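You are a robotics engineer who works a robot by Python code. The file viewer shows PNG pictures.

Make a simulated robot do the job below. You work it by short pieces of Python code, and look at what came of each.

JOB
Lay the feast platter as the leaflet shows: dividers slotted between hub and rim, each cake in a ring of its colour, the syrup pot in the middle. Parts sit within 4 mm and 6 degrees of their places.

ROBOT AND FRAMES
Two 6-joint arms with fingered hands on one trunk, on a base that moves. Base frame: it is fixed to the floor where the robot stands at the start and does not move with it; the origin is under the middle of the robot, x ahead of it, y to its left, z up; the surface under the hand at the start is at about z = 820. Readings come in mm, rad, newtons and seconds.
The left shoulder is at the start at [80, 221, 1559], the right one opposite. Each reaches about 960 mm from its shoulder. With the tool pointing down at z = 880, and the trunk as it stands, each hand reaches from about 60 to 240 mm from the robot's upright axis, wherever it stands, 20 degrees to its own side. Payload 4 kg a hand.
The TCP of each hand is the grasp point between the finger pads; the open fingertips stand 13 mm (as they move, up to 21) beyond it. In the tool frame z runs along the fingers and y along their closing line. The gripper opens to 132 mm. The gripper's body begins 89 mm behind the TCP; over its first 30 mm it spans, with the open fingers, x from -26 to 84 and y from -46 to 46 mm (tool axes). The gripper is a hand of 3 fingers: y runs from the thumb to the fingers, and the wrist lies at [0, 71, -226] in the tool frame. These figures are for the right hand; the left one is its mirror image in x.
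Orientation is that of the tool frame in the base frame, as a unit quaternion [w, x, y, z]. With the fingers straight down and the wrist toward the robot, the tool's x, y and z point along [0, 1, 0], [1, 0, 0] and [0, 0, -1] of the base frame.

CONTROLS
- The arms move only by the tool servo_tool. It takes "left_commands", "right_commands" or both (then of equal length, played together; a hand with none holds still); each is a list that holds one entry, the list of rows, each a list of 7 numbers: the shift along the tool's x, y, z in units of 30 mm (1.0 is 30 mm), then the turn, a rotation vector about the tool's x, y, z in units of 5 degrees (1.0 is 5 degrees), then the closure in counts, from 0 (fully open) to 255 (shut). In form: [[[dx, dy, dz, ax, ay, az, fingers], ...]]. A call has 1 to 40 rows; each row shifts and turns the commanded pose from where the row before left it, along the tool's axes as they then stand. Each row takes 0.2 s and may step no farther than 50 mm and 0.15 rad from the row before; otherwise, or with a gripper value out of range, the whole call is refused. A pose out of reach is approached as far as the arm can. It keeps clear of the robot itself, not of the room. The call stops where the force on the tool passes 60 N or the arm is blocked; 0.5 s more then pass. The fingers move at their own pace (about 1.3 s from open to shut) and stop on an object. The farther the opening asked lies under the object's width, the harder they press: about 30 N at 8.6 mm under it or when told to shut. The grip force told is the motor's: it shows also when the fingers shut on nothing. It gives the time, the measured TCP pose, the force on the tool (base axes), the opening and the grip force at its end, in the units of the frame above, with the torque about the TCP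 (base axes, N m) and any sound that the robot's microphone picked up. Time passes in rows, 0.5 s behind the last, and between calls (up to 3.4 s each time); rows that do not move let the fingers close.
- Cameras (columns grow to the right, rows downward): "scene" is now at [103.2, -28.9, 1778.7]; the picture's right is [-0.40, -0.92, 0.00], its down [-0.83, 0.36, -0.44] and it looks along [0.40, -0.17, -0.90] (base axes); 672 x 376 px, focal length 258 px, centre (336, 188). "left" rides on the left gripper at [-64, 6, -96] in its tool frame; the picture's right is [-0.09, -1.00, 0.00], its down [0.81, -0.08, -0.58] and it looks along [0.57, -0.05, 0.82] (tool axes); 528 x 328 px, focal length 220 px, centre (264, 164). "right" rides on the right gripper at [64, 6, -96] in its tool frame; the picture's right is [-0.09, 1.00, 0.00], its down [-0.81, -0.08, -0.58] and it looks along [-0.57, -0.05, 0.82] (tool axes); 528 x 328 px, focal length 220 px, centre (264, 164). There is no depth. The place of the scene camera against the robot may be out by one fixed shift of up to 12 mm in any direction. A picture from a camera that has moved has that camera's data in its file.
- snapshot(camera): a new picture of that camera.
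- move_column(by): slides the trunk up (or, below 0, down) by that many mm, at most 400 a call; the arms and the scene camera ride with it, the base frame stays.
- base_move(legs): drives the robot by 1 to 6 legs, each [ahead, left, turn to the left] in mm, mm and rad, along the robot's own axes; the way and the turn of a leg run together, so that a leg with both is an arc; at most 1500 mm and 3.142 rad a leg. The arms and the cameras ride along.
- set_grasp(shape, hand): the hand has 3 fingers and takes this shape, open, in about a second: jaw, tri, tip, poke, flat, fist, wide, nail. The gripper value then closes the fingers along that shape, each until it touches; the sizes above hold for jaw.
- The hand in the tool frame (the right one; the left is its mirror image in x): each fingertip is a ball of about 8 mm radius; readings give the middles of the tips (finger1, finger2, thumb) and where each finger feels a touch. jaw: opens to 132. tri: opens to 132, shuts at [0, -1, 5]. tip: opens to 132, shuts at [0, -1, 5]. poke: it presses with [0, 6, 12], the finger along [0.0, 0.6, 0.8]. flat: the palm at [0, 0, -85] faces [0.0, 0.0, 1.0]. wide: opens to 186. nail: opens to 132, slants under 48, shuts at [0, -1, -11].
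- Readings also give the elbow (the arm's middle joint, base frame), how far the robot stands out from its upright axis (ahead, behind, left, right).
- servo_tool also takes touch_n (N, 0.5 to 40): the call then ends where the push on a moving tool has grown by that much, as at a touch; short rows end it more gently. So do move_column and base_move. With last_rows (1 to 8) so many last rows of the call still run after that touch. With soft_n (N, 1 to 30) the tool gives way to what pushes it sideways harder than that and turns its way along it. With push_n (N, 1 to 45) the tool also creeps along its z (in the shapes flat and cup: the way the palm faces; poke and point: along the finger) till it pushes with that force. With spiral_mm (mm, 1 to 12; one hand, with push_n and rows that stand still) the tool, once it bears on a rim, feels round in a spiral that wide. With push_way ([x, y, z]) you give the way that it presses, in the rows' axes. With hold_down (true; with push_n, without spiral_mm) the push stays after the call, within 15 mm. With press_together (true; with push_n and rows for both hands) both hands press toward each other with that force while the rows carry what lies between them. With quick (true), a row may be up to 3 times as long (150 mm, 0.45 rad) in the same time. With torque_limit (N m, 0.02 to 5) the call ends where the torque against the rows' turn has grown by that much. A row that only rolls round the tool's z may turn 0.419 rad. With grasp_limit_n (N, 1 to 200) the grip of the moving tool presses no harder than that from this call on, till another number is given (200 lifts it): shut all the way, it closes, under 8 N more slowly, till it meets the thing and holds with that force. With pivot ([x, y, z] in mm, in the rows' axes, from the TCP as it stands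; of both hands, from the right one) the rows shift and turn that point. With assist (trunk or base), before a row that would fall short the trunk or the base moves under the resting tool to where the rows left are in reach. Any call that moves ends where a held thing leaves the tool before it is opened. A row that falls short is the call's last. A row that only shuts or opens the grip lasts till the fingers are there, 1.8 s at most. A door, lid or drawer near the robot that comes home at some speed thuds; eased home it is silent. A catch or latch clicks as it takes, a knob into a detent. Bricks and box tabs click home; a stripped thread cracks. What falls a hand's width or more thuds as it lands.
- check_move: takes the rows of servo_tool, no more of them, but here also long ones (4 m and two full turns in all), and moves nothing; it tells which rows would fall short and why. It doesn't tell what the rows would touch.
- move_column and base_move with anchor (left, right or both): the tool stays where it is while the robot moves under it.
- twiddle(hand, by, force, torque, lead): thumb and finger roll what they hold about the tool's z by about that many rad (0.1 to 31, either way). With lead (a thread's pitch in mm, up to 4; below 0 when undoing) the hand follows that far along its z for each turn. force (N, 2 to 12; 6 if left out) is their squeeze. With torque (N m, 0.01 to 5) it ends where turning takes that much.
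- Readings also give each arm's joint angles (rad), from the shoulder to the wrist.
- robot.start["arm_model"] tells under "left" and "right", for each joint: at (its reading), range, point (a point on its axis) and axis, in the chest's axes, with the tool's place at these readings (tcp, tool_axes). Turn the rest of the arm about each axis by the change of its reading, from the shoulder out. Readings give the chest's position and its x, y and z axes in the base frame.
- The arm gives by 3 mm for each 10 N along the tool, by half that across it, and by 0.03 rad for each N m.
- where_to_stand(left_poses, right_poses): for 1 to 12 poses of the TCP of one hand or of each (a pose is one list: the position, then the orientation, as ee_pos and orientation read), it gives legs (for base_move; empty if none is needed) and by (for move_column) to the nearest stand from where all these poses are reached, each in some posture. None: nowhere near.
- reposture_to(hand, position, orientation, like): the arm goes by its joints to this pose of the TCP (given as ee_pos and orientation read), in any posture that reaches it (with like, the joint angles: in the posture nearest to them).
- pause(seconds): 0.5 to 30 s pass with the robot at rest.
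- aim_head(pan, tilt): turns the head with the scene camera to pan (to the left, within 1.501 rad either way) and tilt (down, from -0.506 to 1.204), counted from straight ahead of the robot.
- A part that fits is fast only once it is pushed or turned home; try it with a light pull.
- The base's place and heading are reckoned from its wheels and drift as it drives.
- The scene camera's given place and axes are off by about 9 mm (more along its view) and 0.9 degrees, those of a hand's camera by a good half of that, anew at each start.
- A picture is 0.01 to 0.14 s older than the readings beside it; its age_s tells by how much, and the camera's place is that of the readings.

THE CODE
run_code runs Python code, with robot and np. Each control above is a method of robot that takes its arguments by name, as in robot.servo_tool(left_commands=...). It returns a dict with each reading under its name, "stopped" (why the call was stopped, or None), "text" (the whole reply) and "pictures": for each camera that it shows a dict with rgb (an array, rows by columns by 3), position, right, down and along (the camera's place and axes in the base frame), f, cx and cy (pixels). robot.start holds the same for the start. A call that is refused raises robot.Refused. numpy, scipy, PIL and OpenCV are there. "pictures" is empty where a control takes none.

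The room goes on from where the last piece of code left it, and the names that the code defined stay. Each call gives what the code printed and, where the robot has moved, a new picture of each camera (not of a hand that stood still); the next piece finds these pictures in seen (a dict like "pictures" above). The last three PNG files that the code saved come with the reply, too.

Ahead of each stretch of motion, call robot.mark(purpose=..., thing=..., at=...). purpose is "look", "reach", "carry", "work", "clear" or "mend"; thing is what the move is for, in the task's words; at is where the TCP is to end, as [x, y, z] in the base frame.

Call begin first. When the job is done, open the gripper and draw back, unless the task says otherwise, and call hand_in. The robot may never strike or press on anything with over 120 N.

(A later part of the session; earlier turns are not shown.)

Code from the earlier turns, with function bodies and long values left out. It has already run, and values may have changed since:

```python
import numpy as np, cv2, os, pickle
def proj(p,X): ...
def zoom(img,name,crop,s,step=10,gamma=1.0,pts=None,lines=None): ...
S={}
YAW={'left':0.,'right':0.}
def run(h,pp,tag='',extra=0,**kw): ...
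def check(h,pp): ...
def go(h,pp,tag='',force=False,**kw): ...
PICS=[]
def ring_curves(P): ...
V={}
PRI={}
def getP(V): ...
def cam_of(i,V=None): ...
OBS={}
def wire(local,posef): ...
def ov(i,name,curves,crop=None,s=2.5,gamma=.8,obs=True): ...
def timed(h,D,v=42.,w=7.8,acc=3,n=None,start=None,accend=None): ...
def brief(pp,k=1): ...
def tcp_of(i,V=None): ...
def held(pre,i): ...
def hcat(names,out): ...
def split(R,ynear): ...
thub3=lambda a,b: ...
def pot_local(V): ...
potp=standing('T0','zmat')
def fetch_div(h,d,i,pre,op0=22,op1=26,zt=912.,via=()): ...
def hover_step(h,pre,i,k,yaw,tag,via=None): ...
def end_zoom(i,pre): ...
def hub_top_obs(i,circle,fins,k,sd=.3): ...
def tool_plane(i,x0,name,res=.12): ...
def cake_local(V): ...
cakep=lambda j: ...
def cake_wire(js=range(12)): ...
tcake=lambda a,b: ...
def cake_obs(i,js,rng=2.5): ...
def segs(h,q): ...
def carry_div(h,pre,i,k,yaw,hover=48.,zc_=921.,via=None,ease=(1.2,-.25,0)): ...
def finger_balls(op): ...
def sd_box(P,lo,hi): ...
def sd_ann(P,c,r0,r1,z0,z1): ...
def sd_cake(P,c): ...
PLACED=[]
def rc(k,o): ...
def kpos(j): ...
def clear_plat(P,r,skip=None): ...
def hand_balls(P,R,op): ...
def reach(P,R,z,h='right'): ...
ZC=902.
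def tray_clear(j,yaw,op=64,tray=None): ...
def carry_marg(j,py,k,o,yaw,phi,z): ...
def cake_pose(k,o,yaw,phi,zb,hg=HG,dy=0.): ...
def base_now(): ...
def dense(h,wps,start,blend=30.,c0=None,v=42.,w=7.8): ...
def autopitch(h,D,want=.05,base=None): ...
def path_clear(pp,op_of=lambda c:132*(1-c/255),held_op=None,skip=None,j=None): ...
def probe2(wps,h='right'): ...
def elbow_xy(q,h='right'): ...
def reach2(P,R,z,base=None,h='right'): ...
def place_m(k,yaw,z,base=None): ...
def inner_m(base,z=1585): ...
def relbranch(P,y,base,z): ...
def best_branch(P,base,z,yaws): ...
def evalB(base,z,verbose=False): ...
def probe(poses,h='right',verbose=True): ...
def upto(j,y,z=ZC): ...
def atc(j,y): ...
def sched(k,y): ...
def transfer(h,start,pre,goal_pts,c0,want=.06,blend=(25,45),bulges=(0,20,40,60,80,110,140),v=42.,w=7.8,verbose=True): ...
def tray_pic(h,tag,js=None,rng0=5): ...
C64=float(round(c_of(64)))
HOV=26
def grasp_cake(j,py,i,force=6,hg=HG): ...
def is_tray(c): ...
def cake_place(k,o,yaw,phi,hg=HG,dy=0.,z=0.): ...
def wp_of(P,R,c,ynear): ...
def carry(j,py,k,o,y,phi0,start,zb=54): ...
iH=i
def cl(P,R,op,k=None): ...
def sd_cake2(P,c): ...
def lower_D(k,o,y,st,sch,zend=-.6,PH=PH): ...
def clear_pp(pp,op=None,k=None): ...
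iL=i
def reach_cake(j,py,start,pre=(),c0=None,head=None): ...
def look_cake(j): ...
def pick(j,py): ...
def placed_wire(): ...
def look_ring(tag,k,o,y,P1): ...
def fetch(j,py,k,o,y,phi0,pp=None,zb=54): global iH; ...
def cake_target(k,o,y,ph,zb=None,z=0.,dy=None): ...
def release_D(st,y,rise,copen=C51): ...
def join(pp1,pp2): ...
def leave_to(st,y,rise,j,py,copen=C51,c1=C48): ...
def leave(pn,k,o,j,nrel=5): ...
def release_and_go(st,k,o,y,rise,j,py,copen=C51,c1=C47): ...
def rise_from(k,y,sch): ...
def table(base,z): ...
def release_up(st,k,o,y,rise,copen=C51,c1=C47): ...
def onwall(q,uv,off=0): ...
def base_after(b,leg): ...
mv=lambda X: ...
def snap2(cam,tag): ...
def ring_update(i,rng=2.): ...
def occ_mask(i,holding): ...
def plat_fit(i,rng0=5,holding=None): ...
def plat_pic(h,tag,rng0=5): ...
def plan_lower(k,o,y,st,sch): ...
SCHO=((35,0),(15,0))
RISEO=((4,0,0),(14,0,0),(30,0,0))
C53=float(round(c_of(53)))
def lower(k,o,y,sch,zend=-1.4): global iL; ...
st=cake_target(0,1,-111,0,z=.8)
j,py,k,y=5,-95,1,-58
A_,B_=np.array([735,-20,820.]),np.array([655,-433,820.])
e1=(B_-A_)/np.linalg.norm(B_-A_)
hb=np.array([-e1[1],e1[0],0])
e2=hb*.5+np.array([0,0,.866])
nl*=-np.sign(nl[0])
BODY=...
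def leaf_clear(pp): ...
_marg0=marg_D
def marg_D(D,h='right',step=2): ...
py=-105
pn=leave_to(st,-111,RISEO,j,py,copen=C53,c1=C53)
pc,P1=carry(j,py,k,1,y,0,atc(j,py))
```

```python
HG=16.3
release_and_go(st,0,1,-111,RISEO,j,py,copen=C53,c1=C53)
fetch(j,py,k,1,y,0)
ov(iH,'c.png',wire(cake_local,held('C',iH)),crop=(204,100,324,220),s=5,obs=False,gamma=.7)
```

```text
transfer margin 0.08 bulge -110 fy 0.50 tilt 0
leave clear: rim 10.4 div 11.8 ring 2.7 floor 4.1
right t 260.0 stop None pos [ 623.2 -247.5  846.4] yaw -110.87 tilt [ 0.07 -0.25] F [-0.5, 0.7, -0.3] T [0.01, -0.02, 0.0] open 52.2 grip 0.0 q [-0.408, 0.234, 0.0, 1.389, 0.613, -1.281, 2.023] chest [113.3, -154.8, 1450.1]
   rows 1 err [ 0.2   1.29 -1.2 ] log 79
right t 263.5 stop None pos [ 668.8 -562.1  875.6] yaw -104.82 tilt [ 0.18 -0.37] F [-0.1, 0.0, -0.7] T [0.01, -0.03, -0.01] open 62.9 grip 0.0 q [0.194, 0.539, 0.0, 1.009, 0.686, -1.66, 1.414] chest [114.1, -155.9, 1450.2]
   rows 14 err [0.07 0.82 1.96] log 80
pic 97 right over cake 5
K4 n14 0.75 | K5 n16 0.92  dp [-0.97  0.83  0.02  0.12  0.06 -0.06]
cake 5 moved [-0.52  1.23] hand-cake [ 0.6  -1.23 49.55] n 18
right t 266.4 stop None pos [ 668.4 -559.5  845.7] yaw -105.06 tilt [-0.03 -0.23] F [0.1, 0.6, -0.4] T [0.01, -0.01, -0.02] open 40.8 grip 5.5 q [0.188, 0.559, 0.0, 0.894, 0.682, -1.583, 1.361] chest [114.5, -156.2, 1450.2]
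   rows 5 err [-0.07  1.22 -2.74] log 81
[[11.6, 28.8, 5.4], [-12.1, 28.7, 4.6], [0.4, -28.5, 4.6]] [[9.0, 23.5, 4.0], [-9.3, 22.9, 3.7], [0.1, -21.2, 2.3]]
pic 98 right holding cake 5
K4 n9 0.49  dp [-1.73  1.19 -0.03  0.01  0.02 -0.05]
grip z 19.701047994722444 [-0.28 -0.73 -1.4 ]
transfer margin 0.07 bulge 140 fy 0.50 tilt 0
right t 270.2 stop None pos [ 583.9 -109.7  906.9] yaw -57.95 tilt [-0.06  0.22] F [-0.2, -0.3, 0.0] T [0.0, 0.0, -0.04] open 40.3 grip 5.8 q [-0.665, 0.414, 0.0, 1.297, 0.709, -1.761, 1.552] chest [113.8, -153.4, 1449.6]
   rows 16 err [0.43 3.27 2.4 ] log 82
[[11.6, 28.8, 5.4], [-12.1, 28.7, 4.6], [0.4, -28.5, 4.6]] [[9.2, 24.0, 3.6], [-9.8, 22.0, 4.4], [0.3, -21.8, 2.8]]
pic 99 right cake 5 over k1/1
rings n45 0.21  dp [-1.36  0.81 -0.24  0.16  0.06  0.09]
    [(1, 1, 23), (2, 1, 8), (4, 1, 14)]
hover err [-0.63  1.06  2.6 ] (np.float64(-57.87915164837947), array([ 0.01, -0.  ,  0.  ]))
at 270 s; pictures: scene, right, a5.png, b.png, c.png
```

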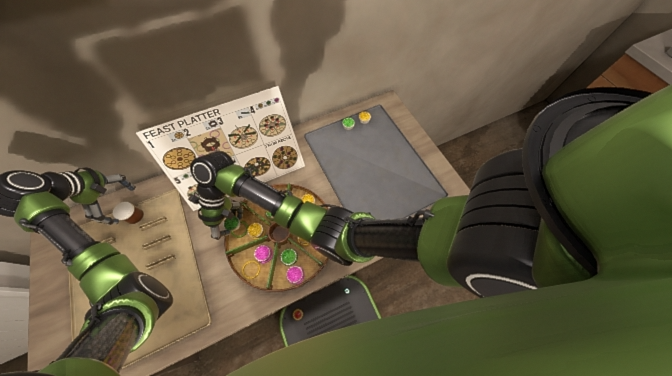

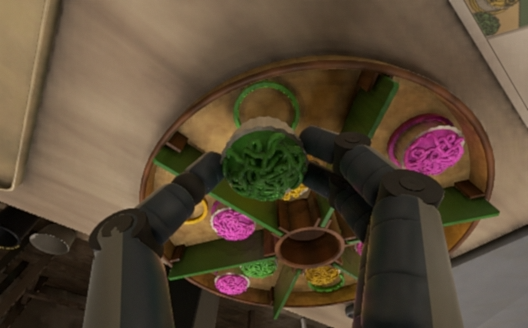

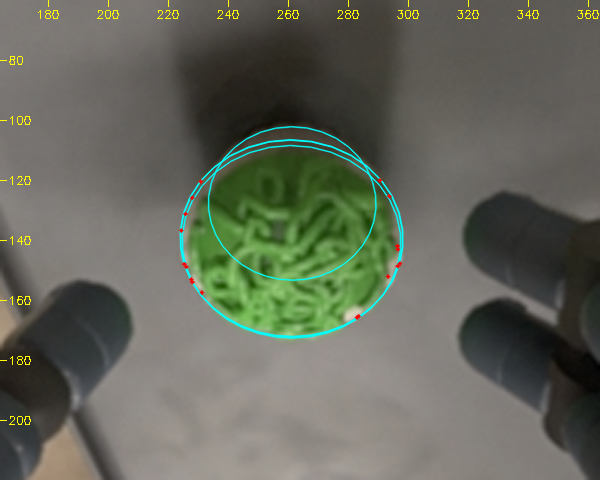

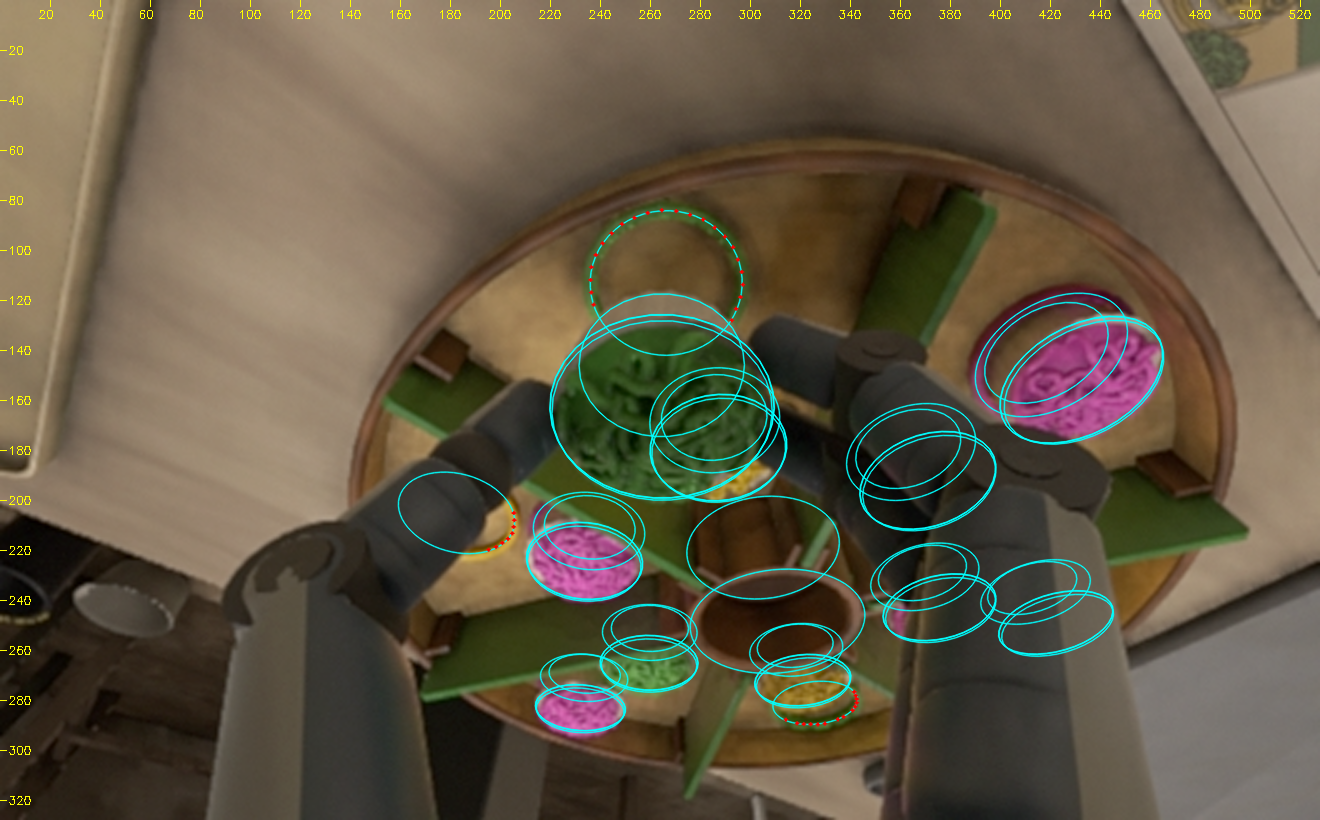

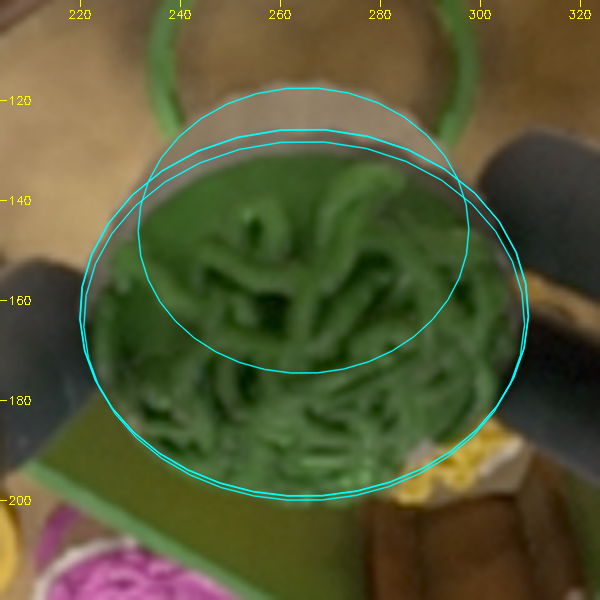

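```python
def lower(k,o,y,sch,zend=-1.2):
    global iL
    pp=timed('right',lower_D(k,o,y,tcp_of(iH),sch,zend=zend,PH=0),v=5,w=2,acc=1,accend=3); print('lower clear:',clear_pp(pp,S['right_opening']+1))
    r=go('right',pp,'lower k%d/%d'%(k,o),touch_n=2.); print(r['right_fingertips'],r.get('right_touch'))
    iL=plat_pic('right','in k%d/%d'%(k,o),3); e=tcp_of(iL)[0]-cake_target(k,o,y,0)[0]
    print('set err',e,cl(*tcp_of(iL),S['right_opening']+1))
    ov(iL,'c.png',ring_curves(getP(V))+wire(cake_local,held('C',iL)),crop=(164,60,364,220),s=4,obs=False)
    return tcp_of(iL)
st=lower(1,1,-58,SCHO)
print([(a,int(tray_clear(4,a))) for a in range(90,160,10)])
for a in(122,126,130,134): print(a,cl(*cake_place(4,1,a,0)[2:],52),round(min(reach2(*cake_pose(4,1,a,0,zb)[2:],1450)[0] for zb in(0,54)),2))
j,py,k,y=4,135,4,129
W=release_D(st,-58,RISEO); L=[(st[0],st[1],C53,-58)]+[(P,R,C53,-58) for P,R in W]; P,R=W[-1]
wps=[(np.r_[P[:2],ZC+14],-58,C53),(np.array([520,-330,945]),10,C53),(np.array([590,-560,935]),85,C64),(kpos(j)+[0,0,20+HOV+28],py,C64),(kpos(j)+[0,0,20+HOV],py,C64)]
D=autopitch('right',dense('right',wps,(P,R),[(14,40),200,200,(45,20)],c0=C53),want=.07); print(marg_D(D))
pn=join((st,L),timed('right',D,acc=2)); brief(pn); print(path_clear(pn,j=j),leaf_clear(pn)); print(check('right',pn)[:300])
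YAW_=YAW['right']; YAW['right']=py
pc,P1=carry(j,py,k,1,y,0,atc(j,py)); brief(pc); YAW['right']=YAW_
probe([x[:2] for x in pn[1][4::2]]+[atc(j,py)]+[x[:2] for x in pc[1]]+[cake_place(k,1,y,0)[2:]])
```

```text
lower clear: rim 9.5 ring 1.1 floor 5.5 cakes 14.1
right t 273.3 stop None pos [ 584.6 -112.1  847.5] yaw -57.95 tilt [ 0.24 -0.41] F [-0.2, 0.4, 1.3] T [0.0, 0.0, -0.02] open 40.3 grip 6.2 q [-0.667, 0.428, 0.0, 1.107, 0.684, -1.628, 1.442] chest [113.7, -153.5, 1449.7]
   rows 13 err [ 1.13  0.87 -1.5 ] log 83
[[11.6, 28.8, 5.4], [-12.1, 28.7, 4.6], [0.4, -28.5, 4.6]] [[8.3, 23.6, 4.3], [-9.0, 21.6, 4.0], [0.0, -22.4, 3.8]]
pic 100 right in k1/1
rings n14 0.83  dp [1.02 1.55 1.08 0.07 0.11 0.05]
    [(1, 1, 8), (2, 1, 6)]
set err [ 2.36 -0.64 -0.48] ring 2.2 floor 6.3
[(90, 0), (100, 4), (110, 10), (120, 17), (130, 25), (140, 33), (150, 40)]
122 rim 7.8 ring 4.5 floor 7.0 0.26
126 ring 4.5 floor 7.0 0.31
130 ring 4.5 floor 7.0 0.36
134 rim 7.9 ring 4.5 floor 7.0 0.39
0.07731695346168399
[(586, -114, 850, -58, 0), (586, -114, 854, -58, 0), (586, -114, 864, -58, 0), (586, -114, 880, -58, 0), (586, -114, 900, -58, 0), (581, -131, 917, -53, 5), (576, -145, 920, -48, 11), (572, -160, 922, -43, 17), (567, -176, 924, -38, 23), (561, -194, 927, -33, 27), (555, -214, 929, -26, 32), (549, -235, 932, -20, 35), (544, -256, 935, -13, 38), (540, -279, 937, -6, 39), (538, -301, 938, 1, 40), (537, -323, 940, 8, 40), (537, -346, 941, 15, 40), (539, -368, 941, 23, 40), (542, -390, 941, 30, 38), (546, -411, 941, 36, 36), (551, -431, 941, 43, 33), (557, -451, 940, 49, 29), (563, -469, 939, 55, 25), (569, -485, 938, 61, 20), (574, -500, 937, 66, 14), (580, -514, 935, 71, 8), (587, -529, 934, 76, 3), (597, -548, 932, 83, 0), (609, -569, 929, 90, 0), (622, -589, 925, 98, 0), (637, -608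, 921, 106, 0), (654, -626, 916, 113, 0), (672, -644, 911, 121, 0), (689, -662, 904, 128, 0), (703, -676, 890, 134, 0), (704, -678, 874, 135, 0)]
rim 6.8 div 10.9 ring 4.4 floor 6.3 79.80848274709292
every row is in reach
right fingertips at the last pose, as now bent (base frame): [[673.0, -664.0, 867.0], [690.0, -648.0, 867.0], [722.0, -697.0, 868.0]]
transfer margin 0.30 bulge 0 fy 0.50 tilt 0
[(704, -678, 862, 135, 0), (703, -676, 889, 135, 0), (680, -650, 906, 135, 0), (652, -619, 906, 134, 0), (625, -588, 906, 133, 0), (598, -557, 905, 133, 0), (571, -526, 905, 132, 0), (544, -495, 905, 132, 0), (517, -464, 905, 131, 0), (489, -433, 905, 131, 0), (462, -402, 905, 130, 0), (435, -371, 905, 130, 0), (412, -344, 905, 129, 0), (396, -326, 905, 129, 0), (388, -317, 905, 129, 0)]
every row is in reach
at 273 s; pictures: scene, right, c.png
```

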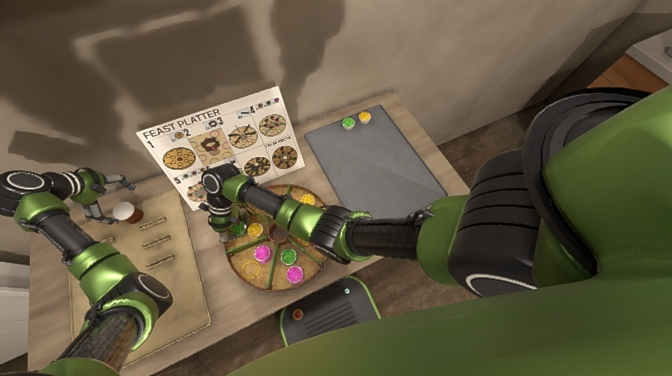

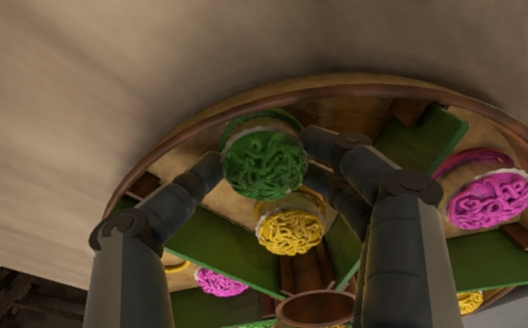

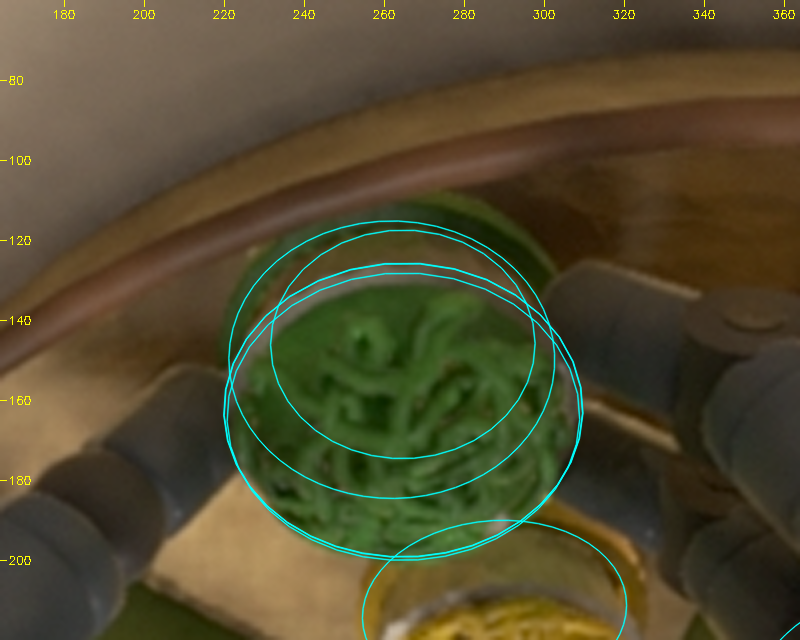

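```python
st=cake_target(1,1,-58,0,z=-1.2)
W=release_D(st,-58,RISEO); L=[(st[0],st[1],C53,-58)]+[(P,R,C53,-58) for P,R in W]; P,R=W[-1]
wps[0]=(np.r_[P[:2],ZC+14],-58,C53)
D=autopitch('right',dense('right',wps,(P,R),[(14,40),200,200,(45,20)],c0=C53),want=.07); print(marg_D(D))
pn=join((st,L),timed('right',D,acc=2)); t=check('right',pn); assert 'would fall short' not in t,t
robot.mark(purpose='clear',thing='green cake',at=st[0].round().tolist())
r=run('right',(st,pn[1][:1]),'open k1/1'); PLACED.append((1,1)); assert r['right_opening']>48
robot.mark(purpose='reach',thing='green cake',at=(kpos(j)+[0,0,20]).round().tolist())
r=go('right',(st,pn[1][1:]),'to cake 4'); assert r['stopped'] is None
fetch(j,py,k,1,y,0)
ov(iH,'c.png',wire(cake_local,held('C',iH)),crop=(204,100,324,220),s=5,obs=False,gamma=.7)
```

```text
0.07733921373954966
right t 274.3 stop None pos [ 584.8 -112.2  847. ] yaw -57.95 tilt [ 0.24 -0.41] F [0.6, 0.1, 0.3] T [-0.02, -0.02, 0.0] open 52.2 grip 0.0 q [-0.667, 0.429, 0.0, 1.105, 0.684, -1.628, 1.44] chest [113.8, -153.4, 1449.6]
   rows 1 err [ 1.33  0.77 -2.  ] log 84
right t 281.8 stop None pos [ 704.3 -677.7  874.9] yaw 135.18 tilt [ 0.11 -0.57] F [0.1, 0.4, -0.5] T [0.01, 0.03, 0.02] open 62.4 grip 0.0 q [0.185, 0.546, 0.0, 0.995, -0.297, -0.888, -2.677] chest [114.2, -156.6, 1450.8]
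   rows 35 err [0.21 0.08 1.26] log 85
pic 101 right over cake 4
K4 n18 0.44 | K8 n15 0.53  dp [ 0.31  1.16  0.24  0.01 -0.03  0.07]
cake 4 moved [ 0.13 -0.03] hand-cake [ 0.12  0.06 48.54] n 19
right t 285.3 stop None pos [ 705.5 -677.3  848.1] yaw 135.03 tilt [-0.21 -0.09] F [0.0, -0.2, -1.3] T [-0.02, 0.01, 0.02] open 41.9 grip 6.5 q [0.185, 0.578, 0.0, 0.864, -0.319, -0.801, -2.641] chest [114.4, -156.8, 1450.8]
   rows 5 err [ 0.57  1.21 -0.34] log 86
[[12.2, 28.9, 5.0], [-11.7, 28.3, 5.0], [0.0, -31.0, 4.6]] [[7.7, 24.2, 4.0], [-9.9, 22.0, 3.7], [1.5, -23.6, 3.5]]
grip z 20.0 [0. 0. 0.]
transfer margin 0.31 bulge 0 fy 0.50 tilt 0
right t 289.4 stop None pos [ 391.4 -314.5  906.5] yaw 128.79 tilt [-0.11 -0.04] F [0.6, -0.1, -0.5] T [-0.03, -0.01, 0.0] open 41.6 grip 6.2 q [-0.792, -0.351, 0.0, 2.168, -0.698, -1.679, -1.827] chest [111.6, -155.8, 1449.0]
   rows 15 err [2.91 2.89 2.  ] log 87
[[12.2, 28.9, 5.0], [-11.7, 28.3, 5.0], [0.0, -31.0, 4.6]] [[8.4, 22.8, 4.4], [-10.4, 22.9, 4.0], [0.2, -22.6, 3.5]]
pic 102 right cake 4 over k4/1
rings n24 0.12  dp [-0.32  0.08  0.4   0.01  0.01  0.01]
    [(4, 1, 24)]
hover err [1.8  0.86 2.08] (np.float64(128.70930524439873), array([-0.,  0., -0.]))
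at 289 s; pictures: scene, right, a4.png, b.png, c.png
```

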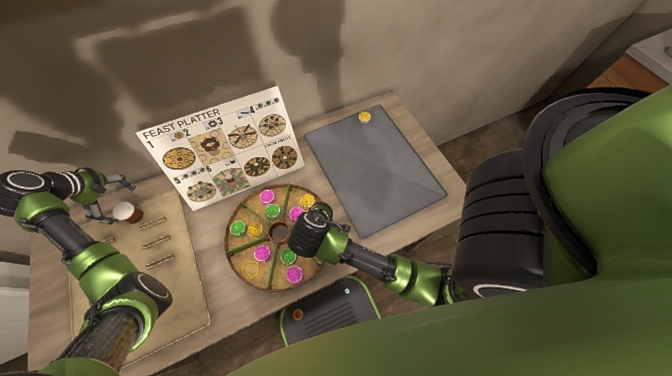

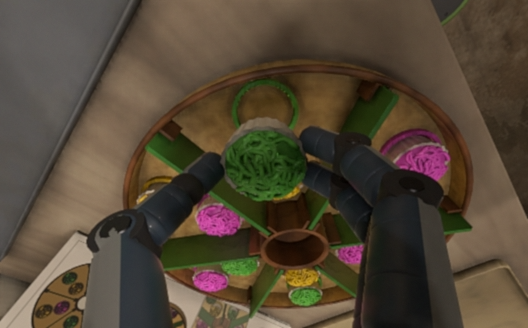

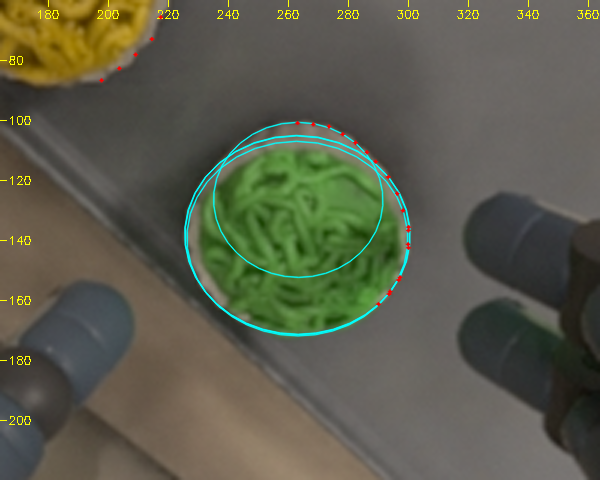

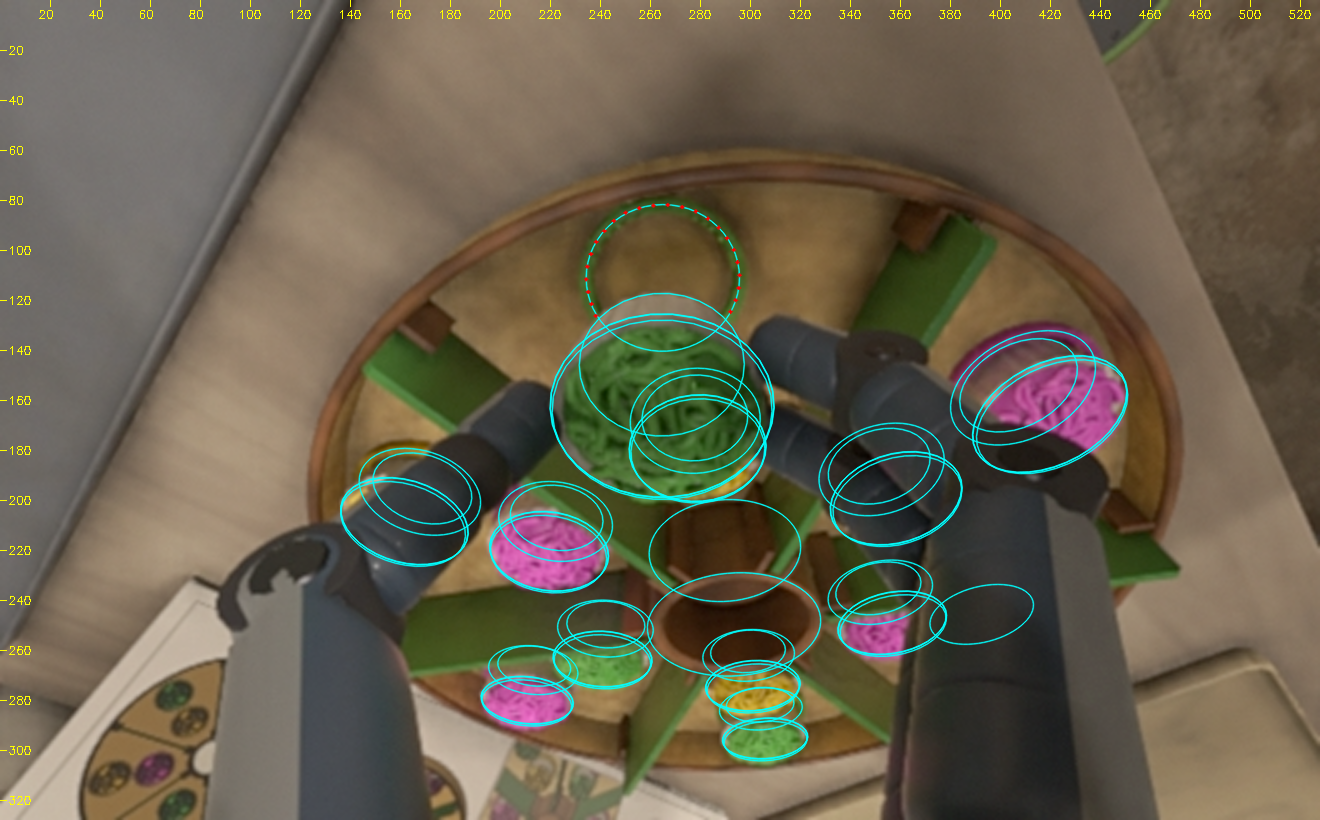

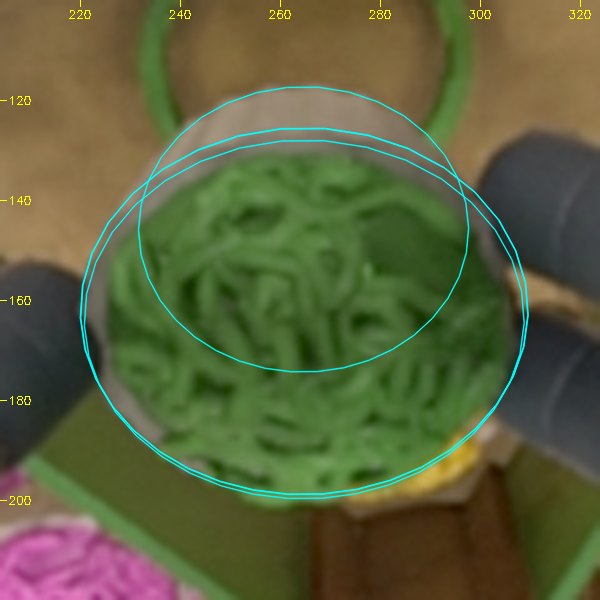

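```python
lower(4,1,129,SCHO); st=cake_target(4,1,129,0,z=-1.2)
for a in(194,198,202,206): print(a,cl(*cake_place(2,1,a,0)[2:],52),round(min(reach2(*cake_pose(2,1,a,0,zb)[2:],1450)[0] for zb in(0,54)),2))
print([(a,round(min(reach2(*f(8,a),base_now()[3],base_now()[:3])[0] for f in(atc,upto)),2)) for a in range(105,141,5)])
j,py,k,y=8,122,2,199
pn=leave_to(st,129,RISEO,j,py,copen=C53,c1=C53); brief(pn); print(path_clear(pn,j=j),leaf_clear(pn)); print(check('right',pn)[:300])
pc,P1=carry(j,py,k,1,y,0,atc(j,py)); brief(pc)
probe([x[:2] for x in pn[1]]+[atc(j,py)]+[x[:2] for x in pc[1]]+[cake_place(k,1,y,0)[2:]])
```

```text
lower clear: rim 11.3 ring 1.6 floor 5.8
right t 293.0 stop stopped in row 13 (right hand): the force on the tool changed by as much as was asked; the commanded pose now lies on the row's line, as far along as the tool got pos [ 387.8 -314.4  849.6] yaw 129.26 tilt [0.07 0.15] F [0.7, -1.3, -0.6] T [-0.01, 0.02, -0.02] open 41.4 grip 5.9 q [-0.796, -0.368, 0.0, 2.014, -0.689, -1.541, -1.719] chest [111.6, -155.8, 1449.0]
   rows 13 err [-0.69  2.99  0.3 ] log 88
[[12.2, 28.9, 5.0], [-12.4, 27.4, 4.3], [0.0, -31.0, 4.6]] [[7.6, 22.7, 4.4], [-10.1, 23.1, 4.1], [1.1, -22.3, 2.6]]
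pic 103 right in k4/1
  dp [0. 0. 0. 0. 0. 0.]
    []
set err [-0.77 -0.22 -0.42] ring 2.3 floor 6.6
194 rim 5.8 ring 4.5 floor 7.0 0.49
198 rim 8.1 ring 4.5 floor 7.0 0.41
202 ring 4.5 floor 7.0 0.33
206 ring 4.5 floor 7.0 0.25
[(105, np.float64(-1.0)), (110, np.float64(0.18)), (115, np.float64(0.25)), (120, np.float64(0.3)), (125, np.float64(0.34)), (130, np.float64(0.29)), (135, np.float64(0.17)), (140, np.float64(0.04))]
transfer margin 0.36 bulge 0 fy 0.50 tilt 0
[(388, -317, 849, 129, 0), (388, -317, 853, 129, 0), (388, -317, 863, 129, 0), (388, -317, 879, 129, 0), (390, -320, 899, 129, 0), (413, -353, 905, 128, 0), (437, -387, 905, 128, 0), (460, -421, 904, 127, 0), (483, -455, 904, 127, 0), (507, -488, 903, 126, 0), (530, -522, 903, 126, 0), (553, -556, 903, 125, 0), (577, -590, 902, 125, 0), (600, -624, 902, 124, 0), (624, -658, 901, 124, 0), (647, -691, 901, 123, 0), (670, -725, 900, 122, 0), (688, -750, 890, 122, 0), (688, -751, 874, 122, 0)]
rim 10.7 div 12.4 ring 3.8 floor 5.8 148.11555456474844
every row is in reach
right fingertips at the last pose, as now bent (base frame): [[663.0, -731.0, 864.0], [684.0, -719.0, 864.0], [704.0, -775.0, 865.0]]
transfer margin 0.14 bulge 0 fy 0.50 tilt 0
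[(688, -751, 862, 122, 0), (688, -750, 889, 122, 0), (676, -717, 906, 126, 0), (663, -679, 906, 130, 0), (649, -641, 906, 135, 0), (635, -603, 906, 139, 0), (622, -565, 906, 143, 0), (608, -526, 905, 148, 0), (595, -488, 905, 152, 0), (581, -450, 905, 157, 0), (567, -412, 905, 161, 0), (554, -374, 905, 165, 0), (540, -336, 905, 170, 0), (526, -297, 905, 174, 0), (513, -259, 905, 178, 0), (499, -221, 905, 183, 0), (486, -183, 905, 187, 0), (472, -145, 905, 192, 0), (460, -112, 905, 195, 0), (453, -90, 905, 198, 0), (449, -79, 905, 199, 0)]
Traceback (most recent call last):
  File "code135", line 8, in <module>
    probe([x[:2] for x in pn[1]]+[atc(j,py)]+[x[:2] for x in pc[1]]+[cake_place(k,1,y,0)[2:]])
    ~~~~~^^^^^^^^^^^^^^^^^^^^^^^^^^^^^^^^^^^^^^^^^^^^^^^^^^^^^^^^^^^^^^^^^^^^^^^^^^^^^^^^^^^^^
  File "code96", line 4, in probe
    a=pose(h); pp=(a,[(np.array(P,float),R,0,0) for P,R in poses]); t=check(h,pp)
                                                                      ~~~~~^^^^^^
  File "code6", line 59, in check
    r=robot.check_move(**{h+'_commands':[rows_of(pp)]}); return r['text']
Refused: the rows must be a list of 1 to 40 entries
at 293 s; pictures: scene, right, c.png
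```

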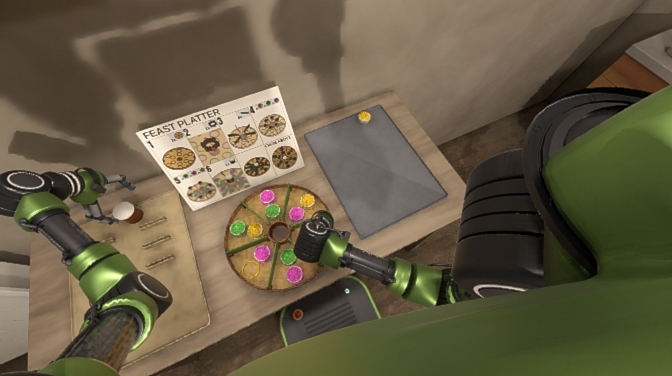

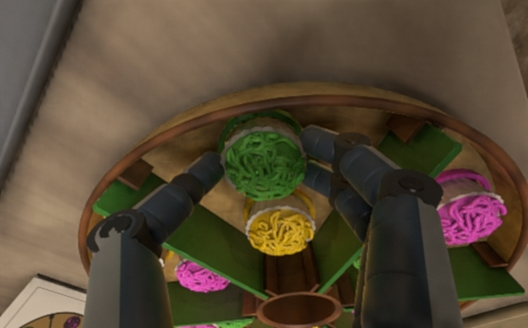

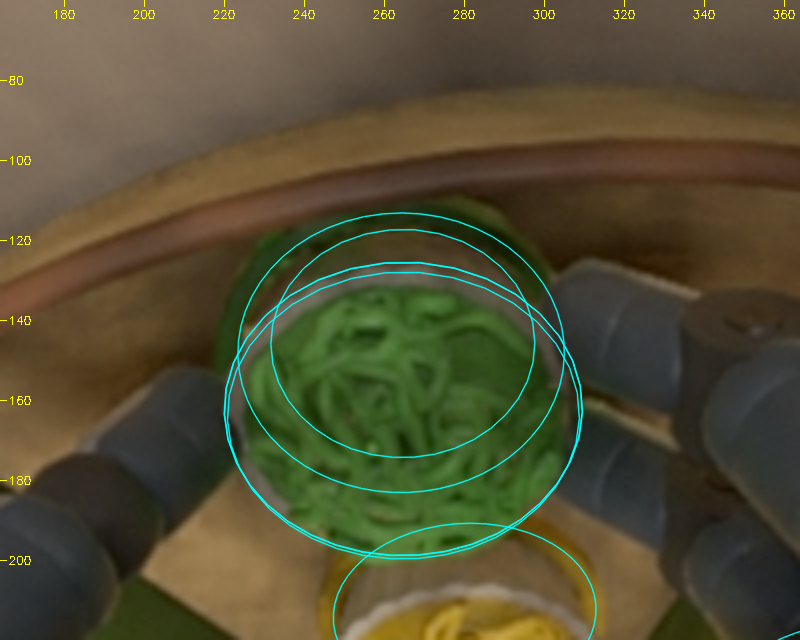

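```python
y=200
t=probe([x[:2] for x in pn[1][::3]]+[atc(j,py)]+[x[:2] for x in pc[1]]+[cake_place(k,1,y,0)[2:]]); assert 'would fall short' not in t
release_and_go(st,4,1,129,RISEO,j,py,copen=C53,c1=C53)
fetch(j,py,k,1,y,0)
ov(iH,'c.png',wire(cake_local,held('C',iH)),crop=(204,100,324,220),s=5,obs=False,gamma=.7)
```

```text
every row is in reach
transfer margin 0.36 bulge 0 fy 0.50 tilt 0
leave clear: rim 10.7 div 12.4 ring 3.8 floor 5.8
right t 294.0 stop None pos [ 387.6 -314.4  849.2] yaw 129.26 tilt [0.07 0.15] F [-0.3, -0.1, -0.6] T [0.0, 0.01, 0.02] open 52.1 grip 0.1 q [-0.796, -0.368, 0.0, 2.012, -0.689, -1.541, -1.717] chest [111.6, -155.8, 1449.0]
   rows 1 err [-0.89  2.99 -0.1 ] log 89
right t 298.0 stop None pos [ 688.1 -747.1  869. ] yaw 122.41 tilt [-0.16  0.55] F [0.4, -0.7, 0.3] T [0.01, 0.02, 0.03] open 62.5 grip 0.0 q [0.286, 0.667, 0.0, 0.77, -0.398, -0.843, -2.487] chest [113.9, -156.4, 1451.3]
   rows 18 err [-0.17  4.08 -4.64] log 90
pic 104 right over cake 8
K8 n22 0.45  dp [ 0.8  -0.48  0.02 -0.03 -0.03 -0.02]
cake 8 moved [-0.34  0.2 ] hand-cake [-0.32  0.82 42.56] n 22
right t 301.2 stop None pos [ 689.7 -750.8  846.8] yaw 121.69 tilt [-0.16 -0.28] F [-0.2, 0.1, -0.5] T [-0.02, 0.04, 0.01] open 42.7 grip 6.2 q [0.284, 0.705, 0.0, 0.632, -0.461, -0.752, -2.409] chest [114.1, -156.6, 1451.3]
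   rows 4 err [ 1.24  1.02 -1.64] log 91
[[12.4, 29.5, 5.3], [-12.2, 28.5, 5.0], [-0.4, -29.0, 3.6]] [[9.2, 24.3, 3.9], [-8.9, 22.8, 4.1], [1.3, -22.3, 1.8]]
grip z 20.0 [0. 0. 0.]
transfer margin 0.14 bulge 0 fy 0.50 tilt 0
right t 306.5 stop None pos [452.8 -77.5 901.6] yaw 199.79 tilt [-0.07 -0.09] F [0.0, 0.6, -0.2] T [-0.02, -0.01, -0.01] open 42.2 grip 5.9 q [-1.101, 0.007, 0.0, 1.827, -0.346, -1.223, -2.615] chest [112.9, -155.1, 1450.2]
   rows 21 err [ 4.15  1.63 -2.9 ] log 92
[[12.4, 29.5, 5.3], [-12.1, 27.3, 4.7], [-0.2, -28.5, 2.9]] [[9.3, 22.8, 3.8], [-8.8, 22.4, 4.2], [0.0, -22.8, 2.2]]
pic 105 right cake 8 over k2/1
rings n22 0.23  dp [-0.99 -0.07  0.17 -0.    0.07  0.03]
    [(2, 1, 22)]
hover err [ 2.72 -0.07 -1.66] (np.float64(199.67341451694486), array([-0.01,  0.  , -0.  ]))
at 306 s; pictures: scene, right, a8.png, b.png, c.png
```

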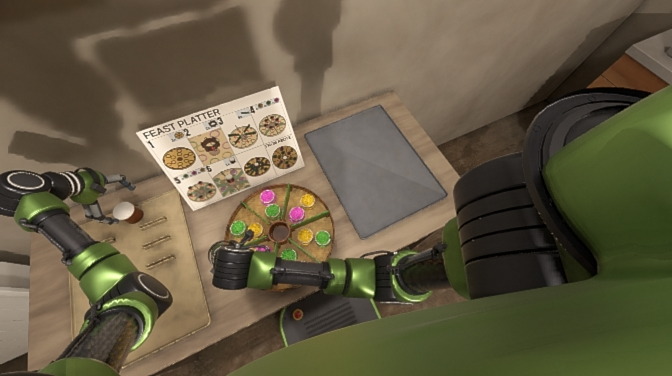

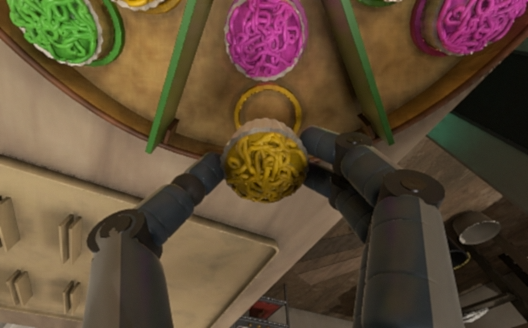

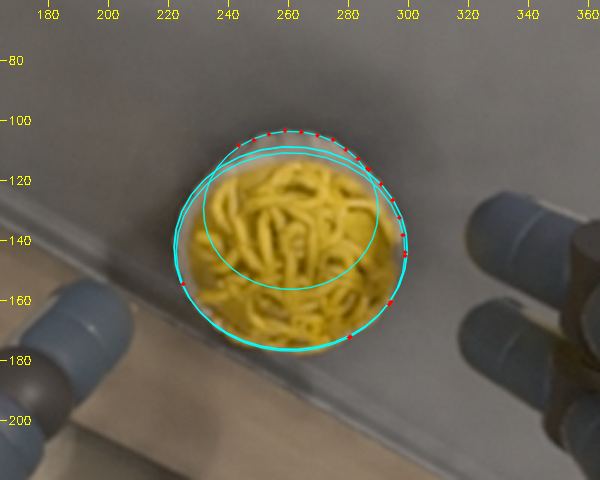

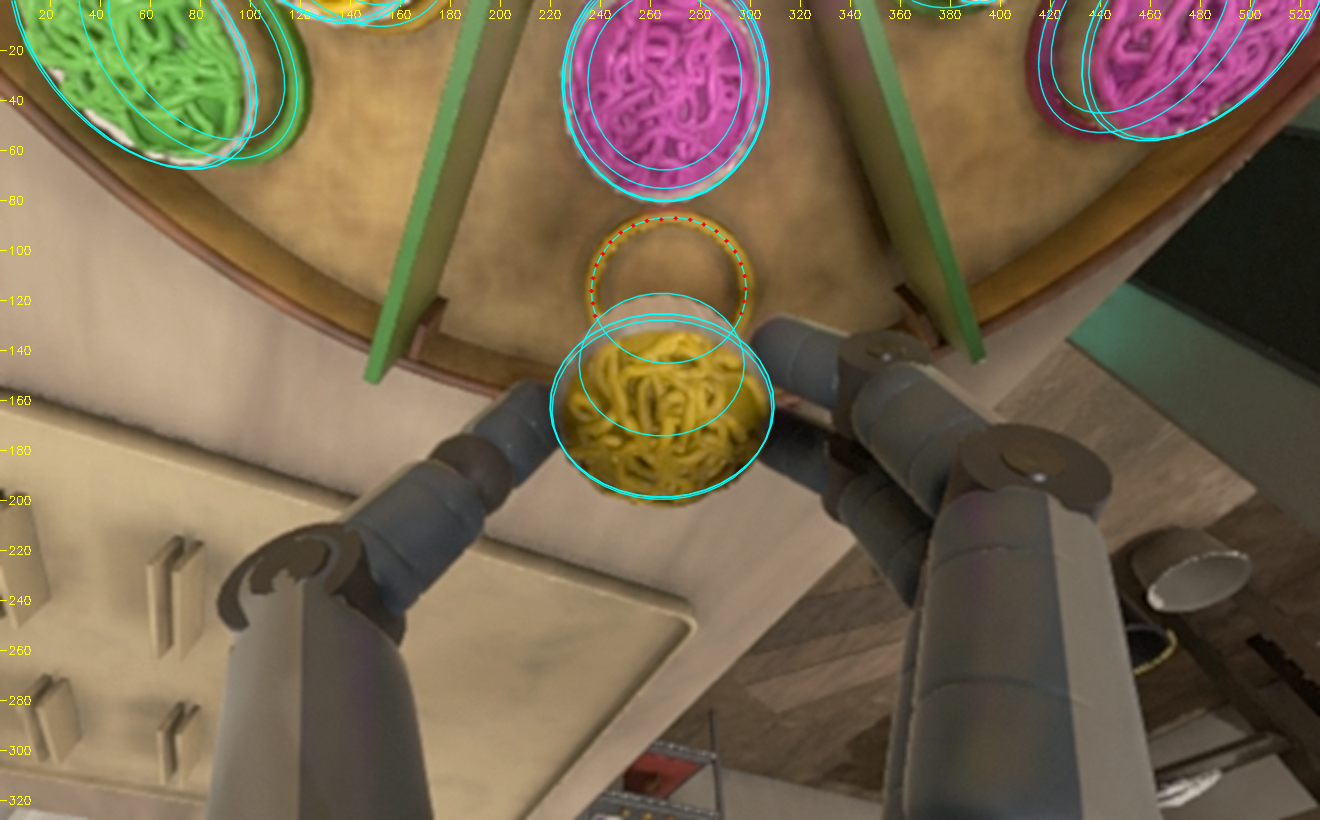

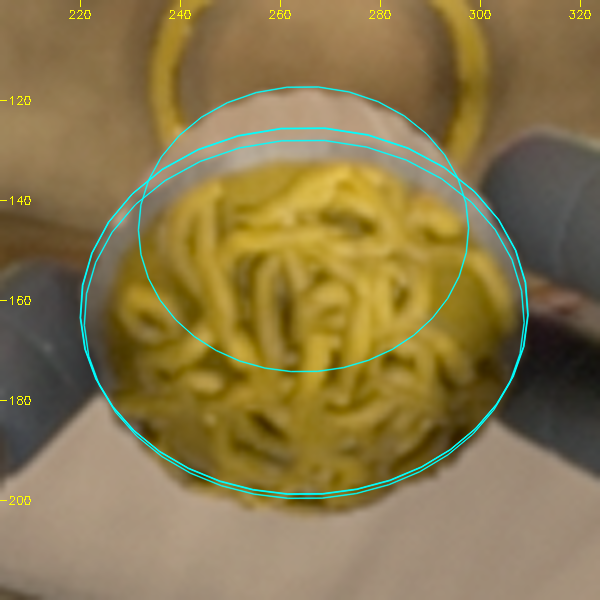

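```python
V['Cz']=19.3
lower(2,1,200,SCHO); st=cake_target(2,1,200,0,z=-1.2)
cands=[]
for i_,p in enumerate(PICS):
    if p['cam']=='scene': continue
    q=cam_of(i_); X=np.array([843,147,860.]); d=(X-q['position'])@q['along']
    if d<30: continue
    u=proj(q,X)
    if 15<u[0]<513 and 10<u[1]<318 and np.linalg.norm(X-q['position'])<480: cands.append((i_,p['cam'],u.round().tolist(),round(d),p['ep']))
print(cands)
names=[]
for n_,(i_,c_,u,d,_) in enumerate(cands[:12]):
    w=int(np.clip(220*62/d,22,70)); x0,y0=int(np.clip(u[0]-w,0,528-2*w)),int(np.clip(u[1]-w,0,328-2*w))
    ov(i_,'t%d.png'%n_,[],crop=(x0,y0,x0+2*w,y0+2*w),s=320/(2*w),obs=False); names.append('t%d.png'%n_)
hcat(names[:4],'a.png')
if len(names)>4: hcat(names[4:8],'b.png')
```

```text
lower clear: rim 9.6 ring 1.0 floor 5.1
right t 309.3 stop None pos [450.2 -76.9 848. ] yaw 200.20 tilt [0.16 0.03] F [-0.2, -0.4, -0.2] T [0.02, -0.02, 0.01] open 40.1 grip 6.3 q [-1.105, -0.012, 0.0, 1.691, -0.367, -1.07, -2.557] chest [112.9, -155.2, 1450.2]
   rows 12 err [ 1.55  2.23 -0.6 ] log 93
[[12.5, 28.1, 4.8], [-12.1, 27.3, 4.7], [-0.4, -28.6, 4.4]] [[9.4, 23.0, 4.2], [-9.2, 21.8, 4.6], [-0.2, -21.8, 3.4]]
pic 106 right in k2/1
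rings n10 0.37  dp [-0.69  0.01  0.04  0.    0.03  0.02]
    [(2, 1, 10)]
set err [ 0.36  0.34 -0.11] ring 1.5 floor 6.0
[(5, 'left', [192.0, 305.0], 366, 0), (20, 'left', [442.0, 244.0], 230, 1), (22, 'left', [473.0, 288.0], 195, 1), (25, 'left', [406.0, 302.0], 180, 1), (29, 'left', [321.0, 294.0], 182, 1), (36, 'left', [418.0, 93.0], 91, 1), (42, 'left', [457.0, 221.0], 270, 1), (46, 'right', [98.0, 264.0], 156, 1), (77, 'left', [259.0, 29.0], 276, 2), (91, 'left', [258.0, 40.0], 166, 2)]
at 309 s; pictures: scene, right, t9.png, a.png, b.png
```

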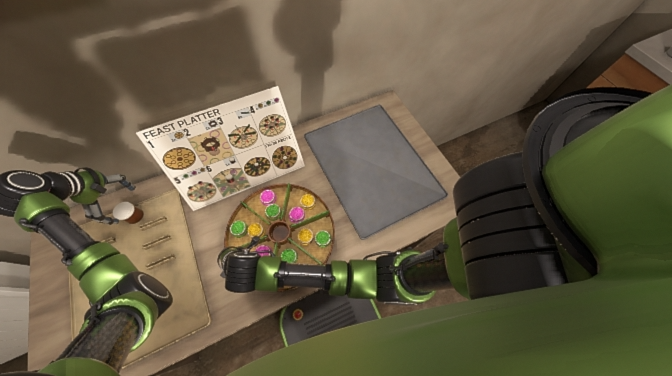

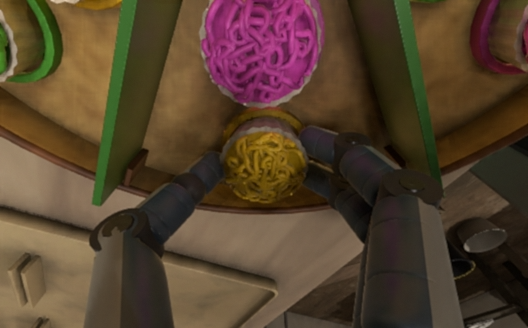

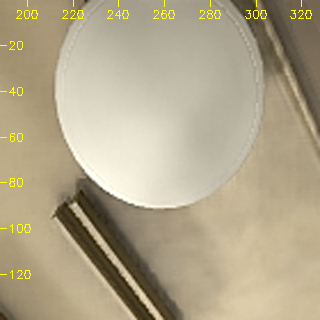

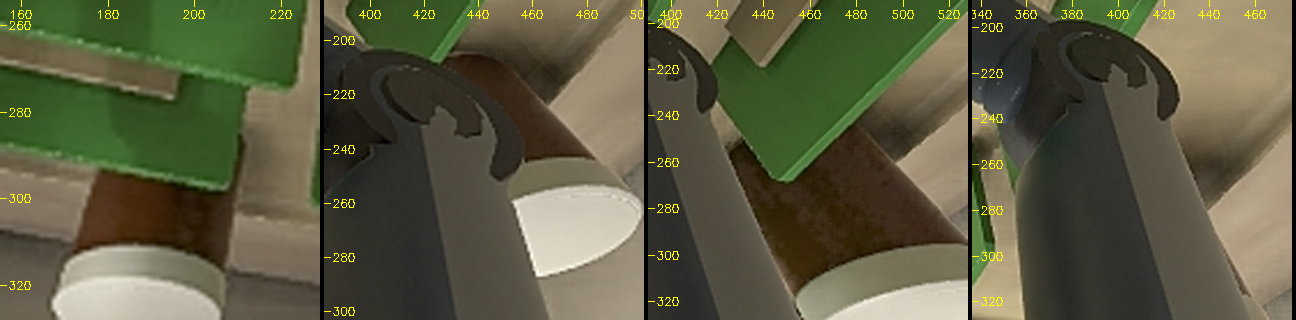

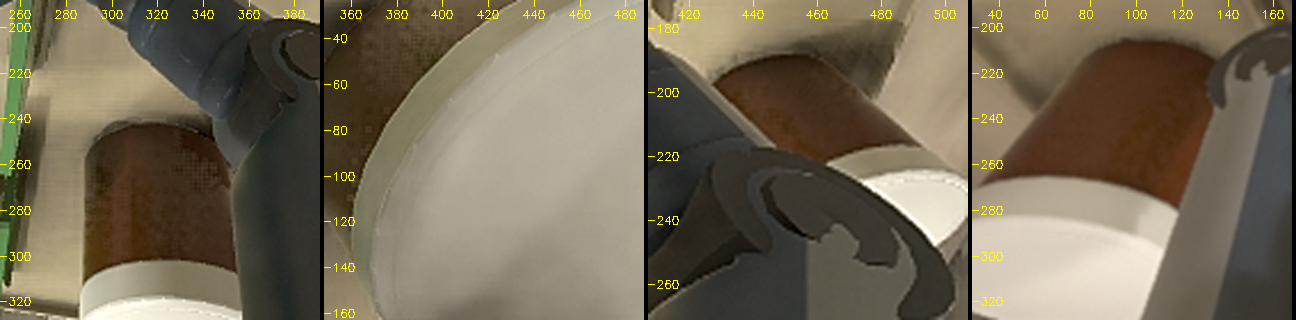

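```python
print(potp(V), [c.cell_contents for c in potp.__closure__])
V['pot_r']=27.5; V['pot_rl']=29; V['pot_h']=61; V['pot_hl']=9
for n_,s_ in(('pot_r',2),('pot_rl',2),('pot_h',3),('pot_hl',3),('T0x',5),('T0y',5)): PRI[n_]=(V[n_],s_)
IP=[5,20,22,29,42,46,77,91]
def pot_names(I): return ['pot_r','pot_rl','pot_h','pot_hl','T0x','T0y']
def sheet(I,out,f):
    names=[]
    for n_,i_ in enumerate(I):
        q=cam_of(i_); X=np.array([V['T0x'],V['T0y'],860.]); d=(X-q['position'])@q['along']; u=proj(q,X); H,W=PICS[i_]['rgb'].shape[:2]
        w=int(np.clip(q['f']*58/d,22,70)); x0,y0=int(np.clip(u[0]-w,0,W-2*w)),int(np.clip(u[1]-w,0,H-2*w))
        p=PICS[i_]; L=[proj(q,c) for c in f()]; pts=OBS[(i_,'pot')][1][:,:2] if (i_,'pot') in OBS else None
        zoom(p['rgb'],'t%d.png'%n_,(x0,y0,x0+2*w,y0+2*w),400/(2*w),step=20,lines=L,pts=pts,gamma=.8); names.append('t%d.png'%n_)
    hcat(names,out)
import os
for f_ in os.listdir('.'):
    if f_.startswith('t') and f_.endswith('.png'): os.remove(f_)
sheet(IP[:4],'a.png',lambda:wire(pot_local,potp)); sheet(IP[4:],'b.png',lambda:wire(pot_local,potp))
```

```text
(array([843.  , 147.  , 827.72]), array([[1., 0., 0.],
       [0., 1., 0.],
       [0., 0., 1.]])) ['T0', 'zmat']
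at 309 s; pictures: a.png, b.png
```

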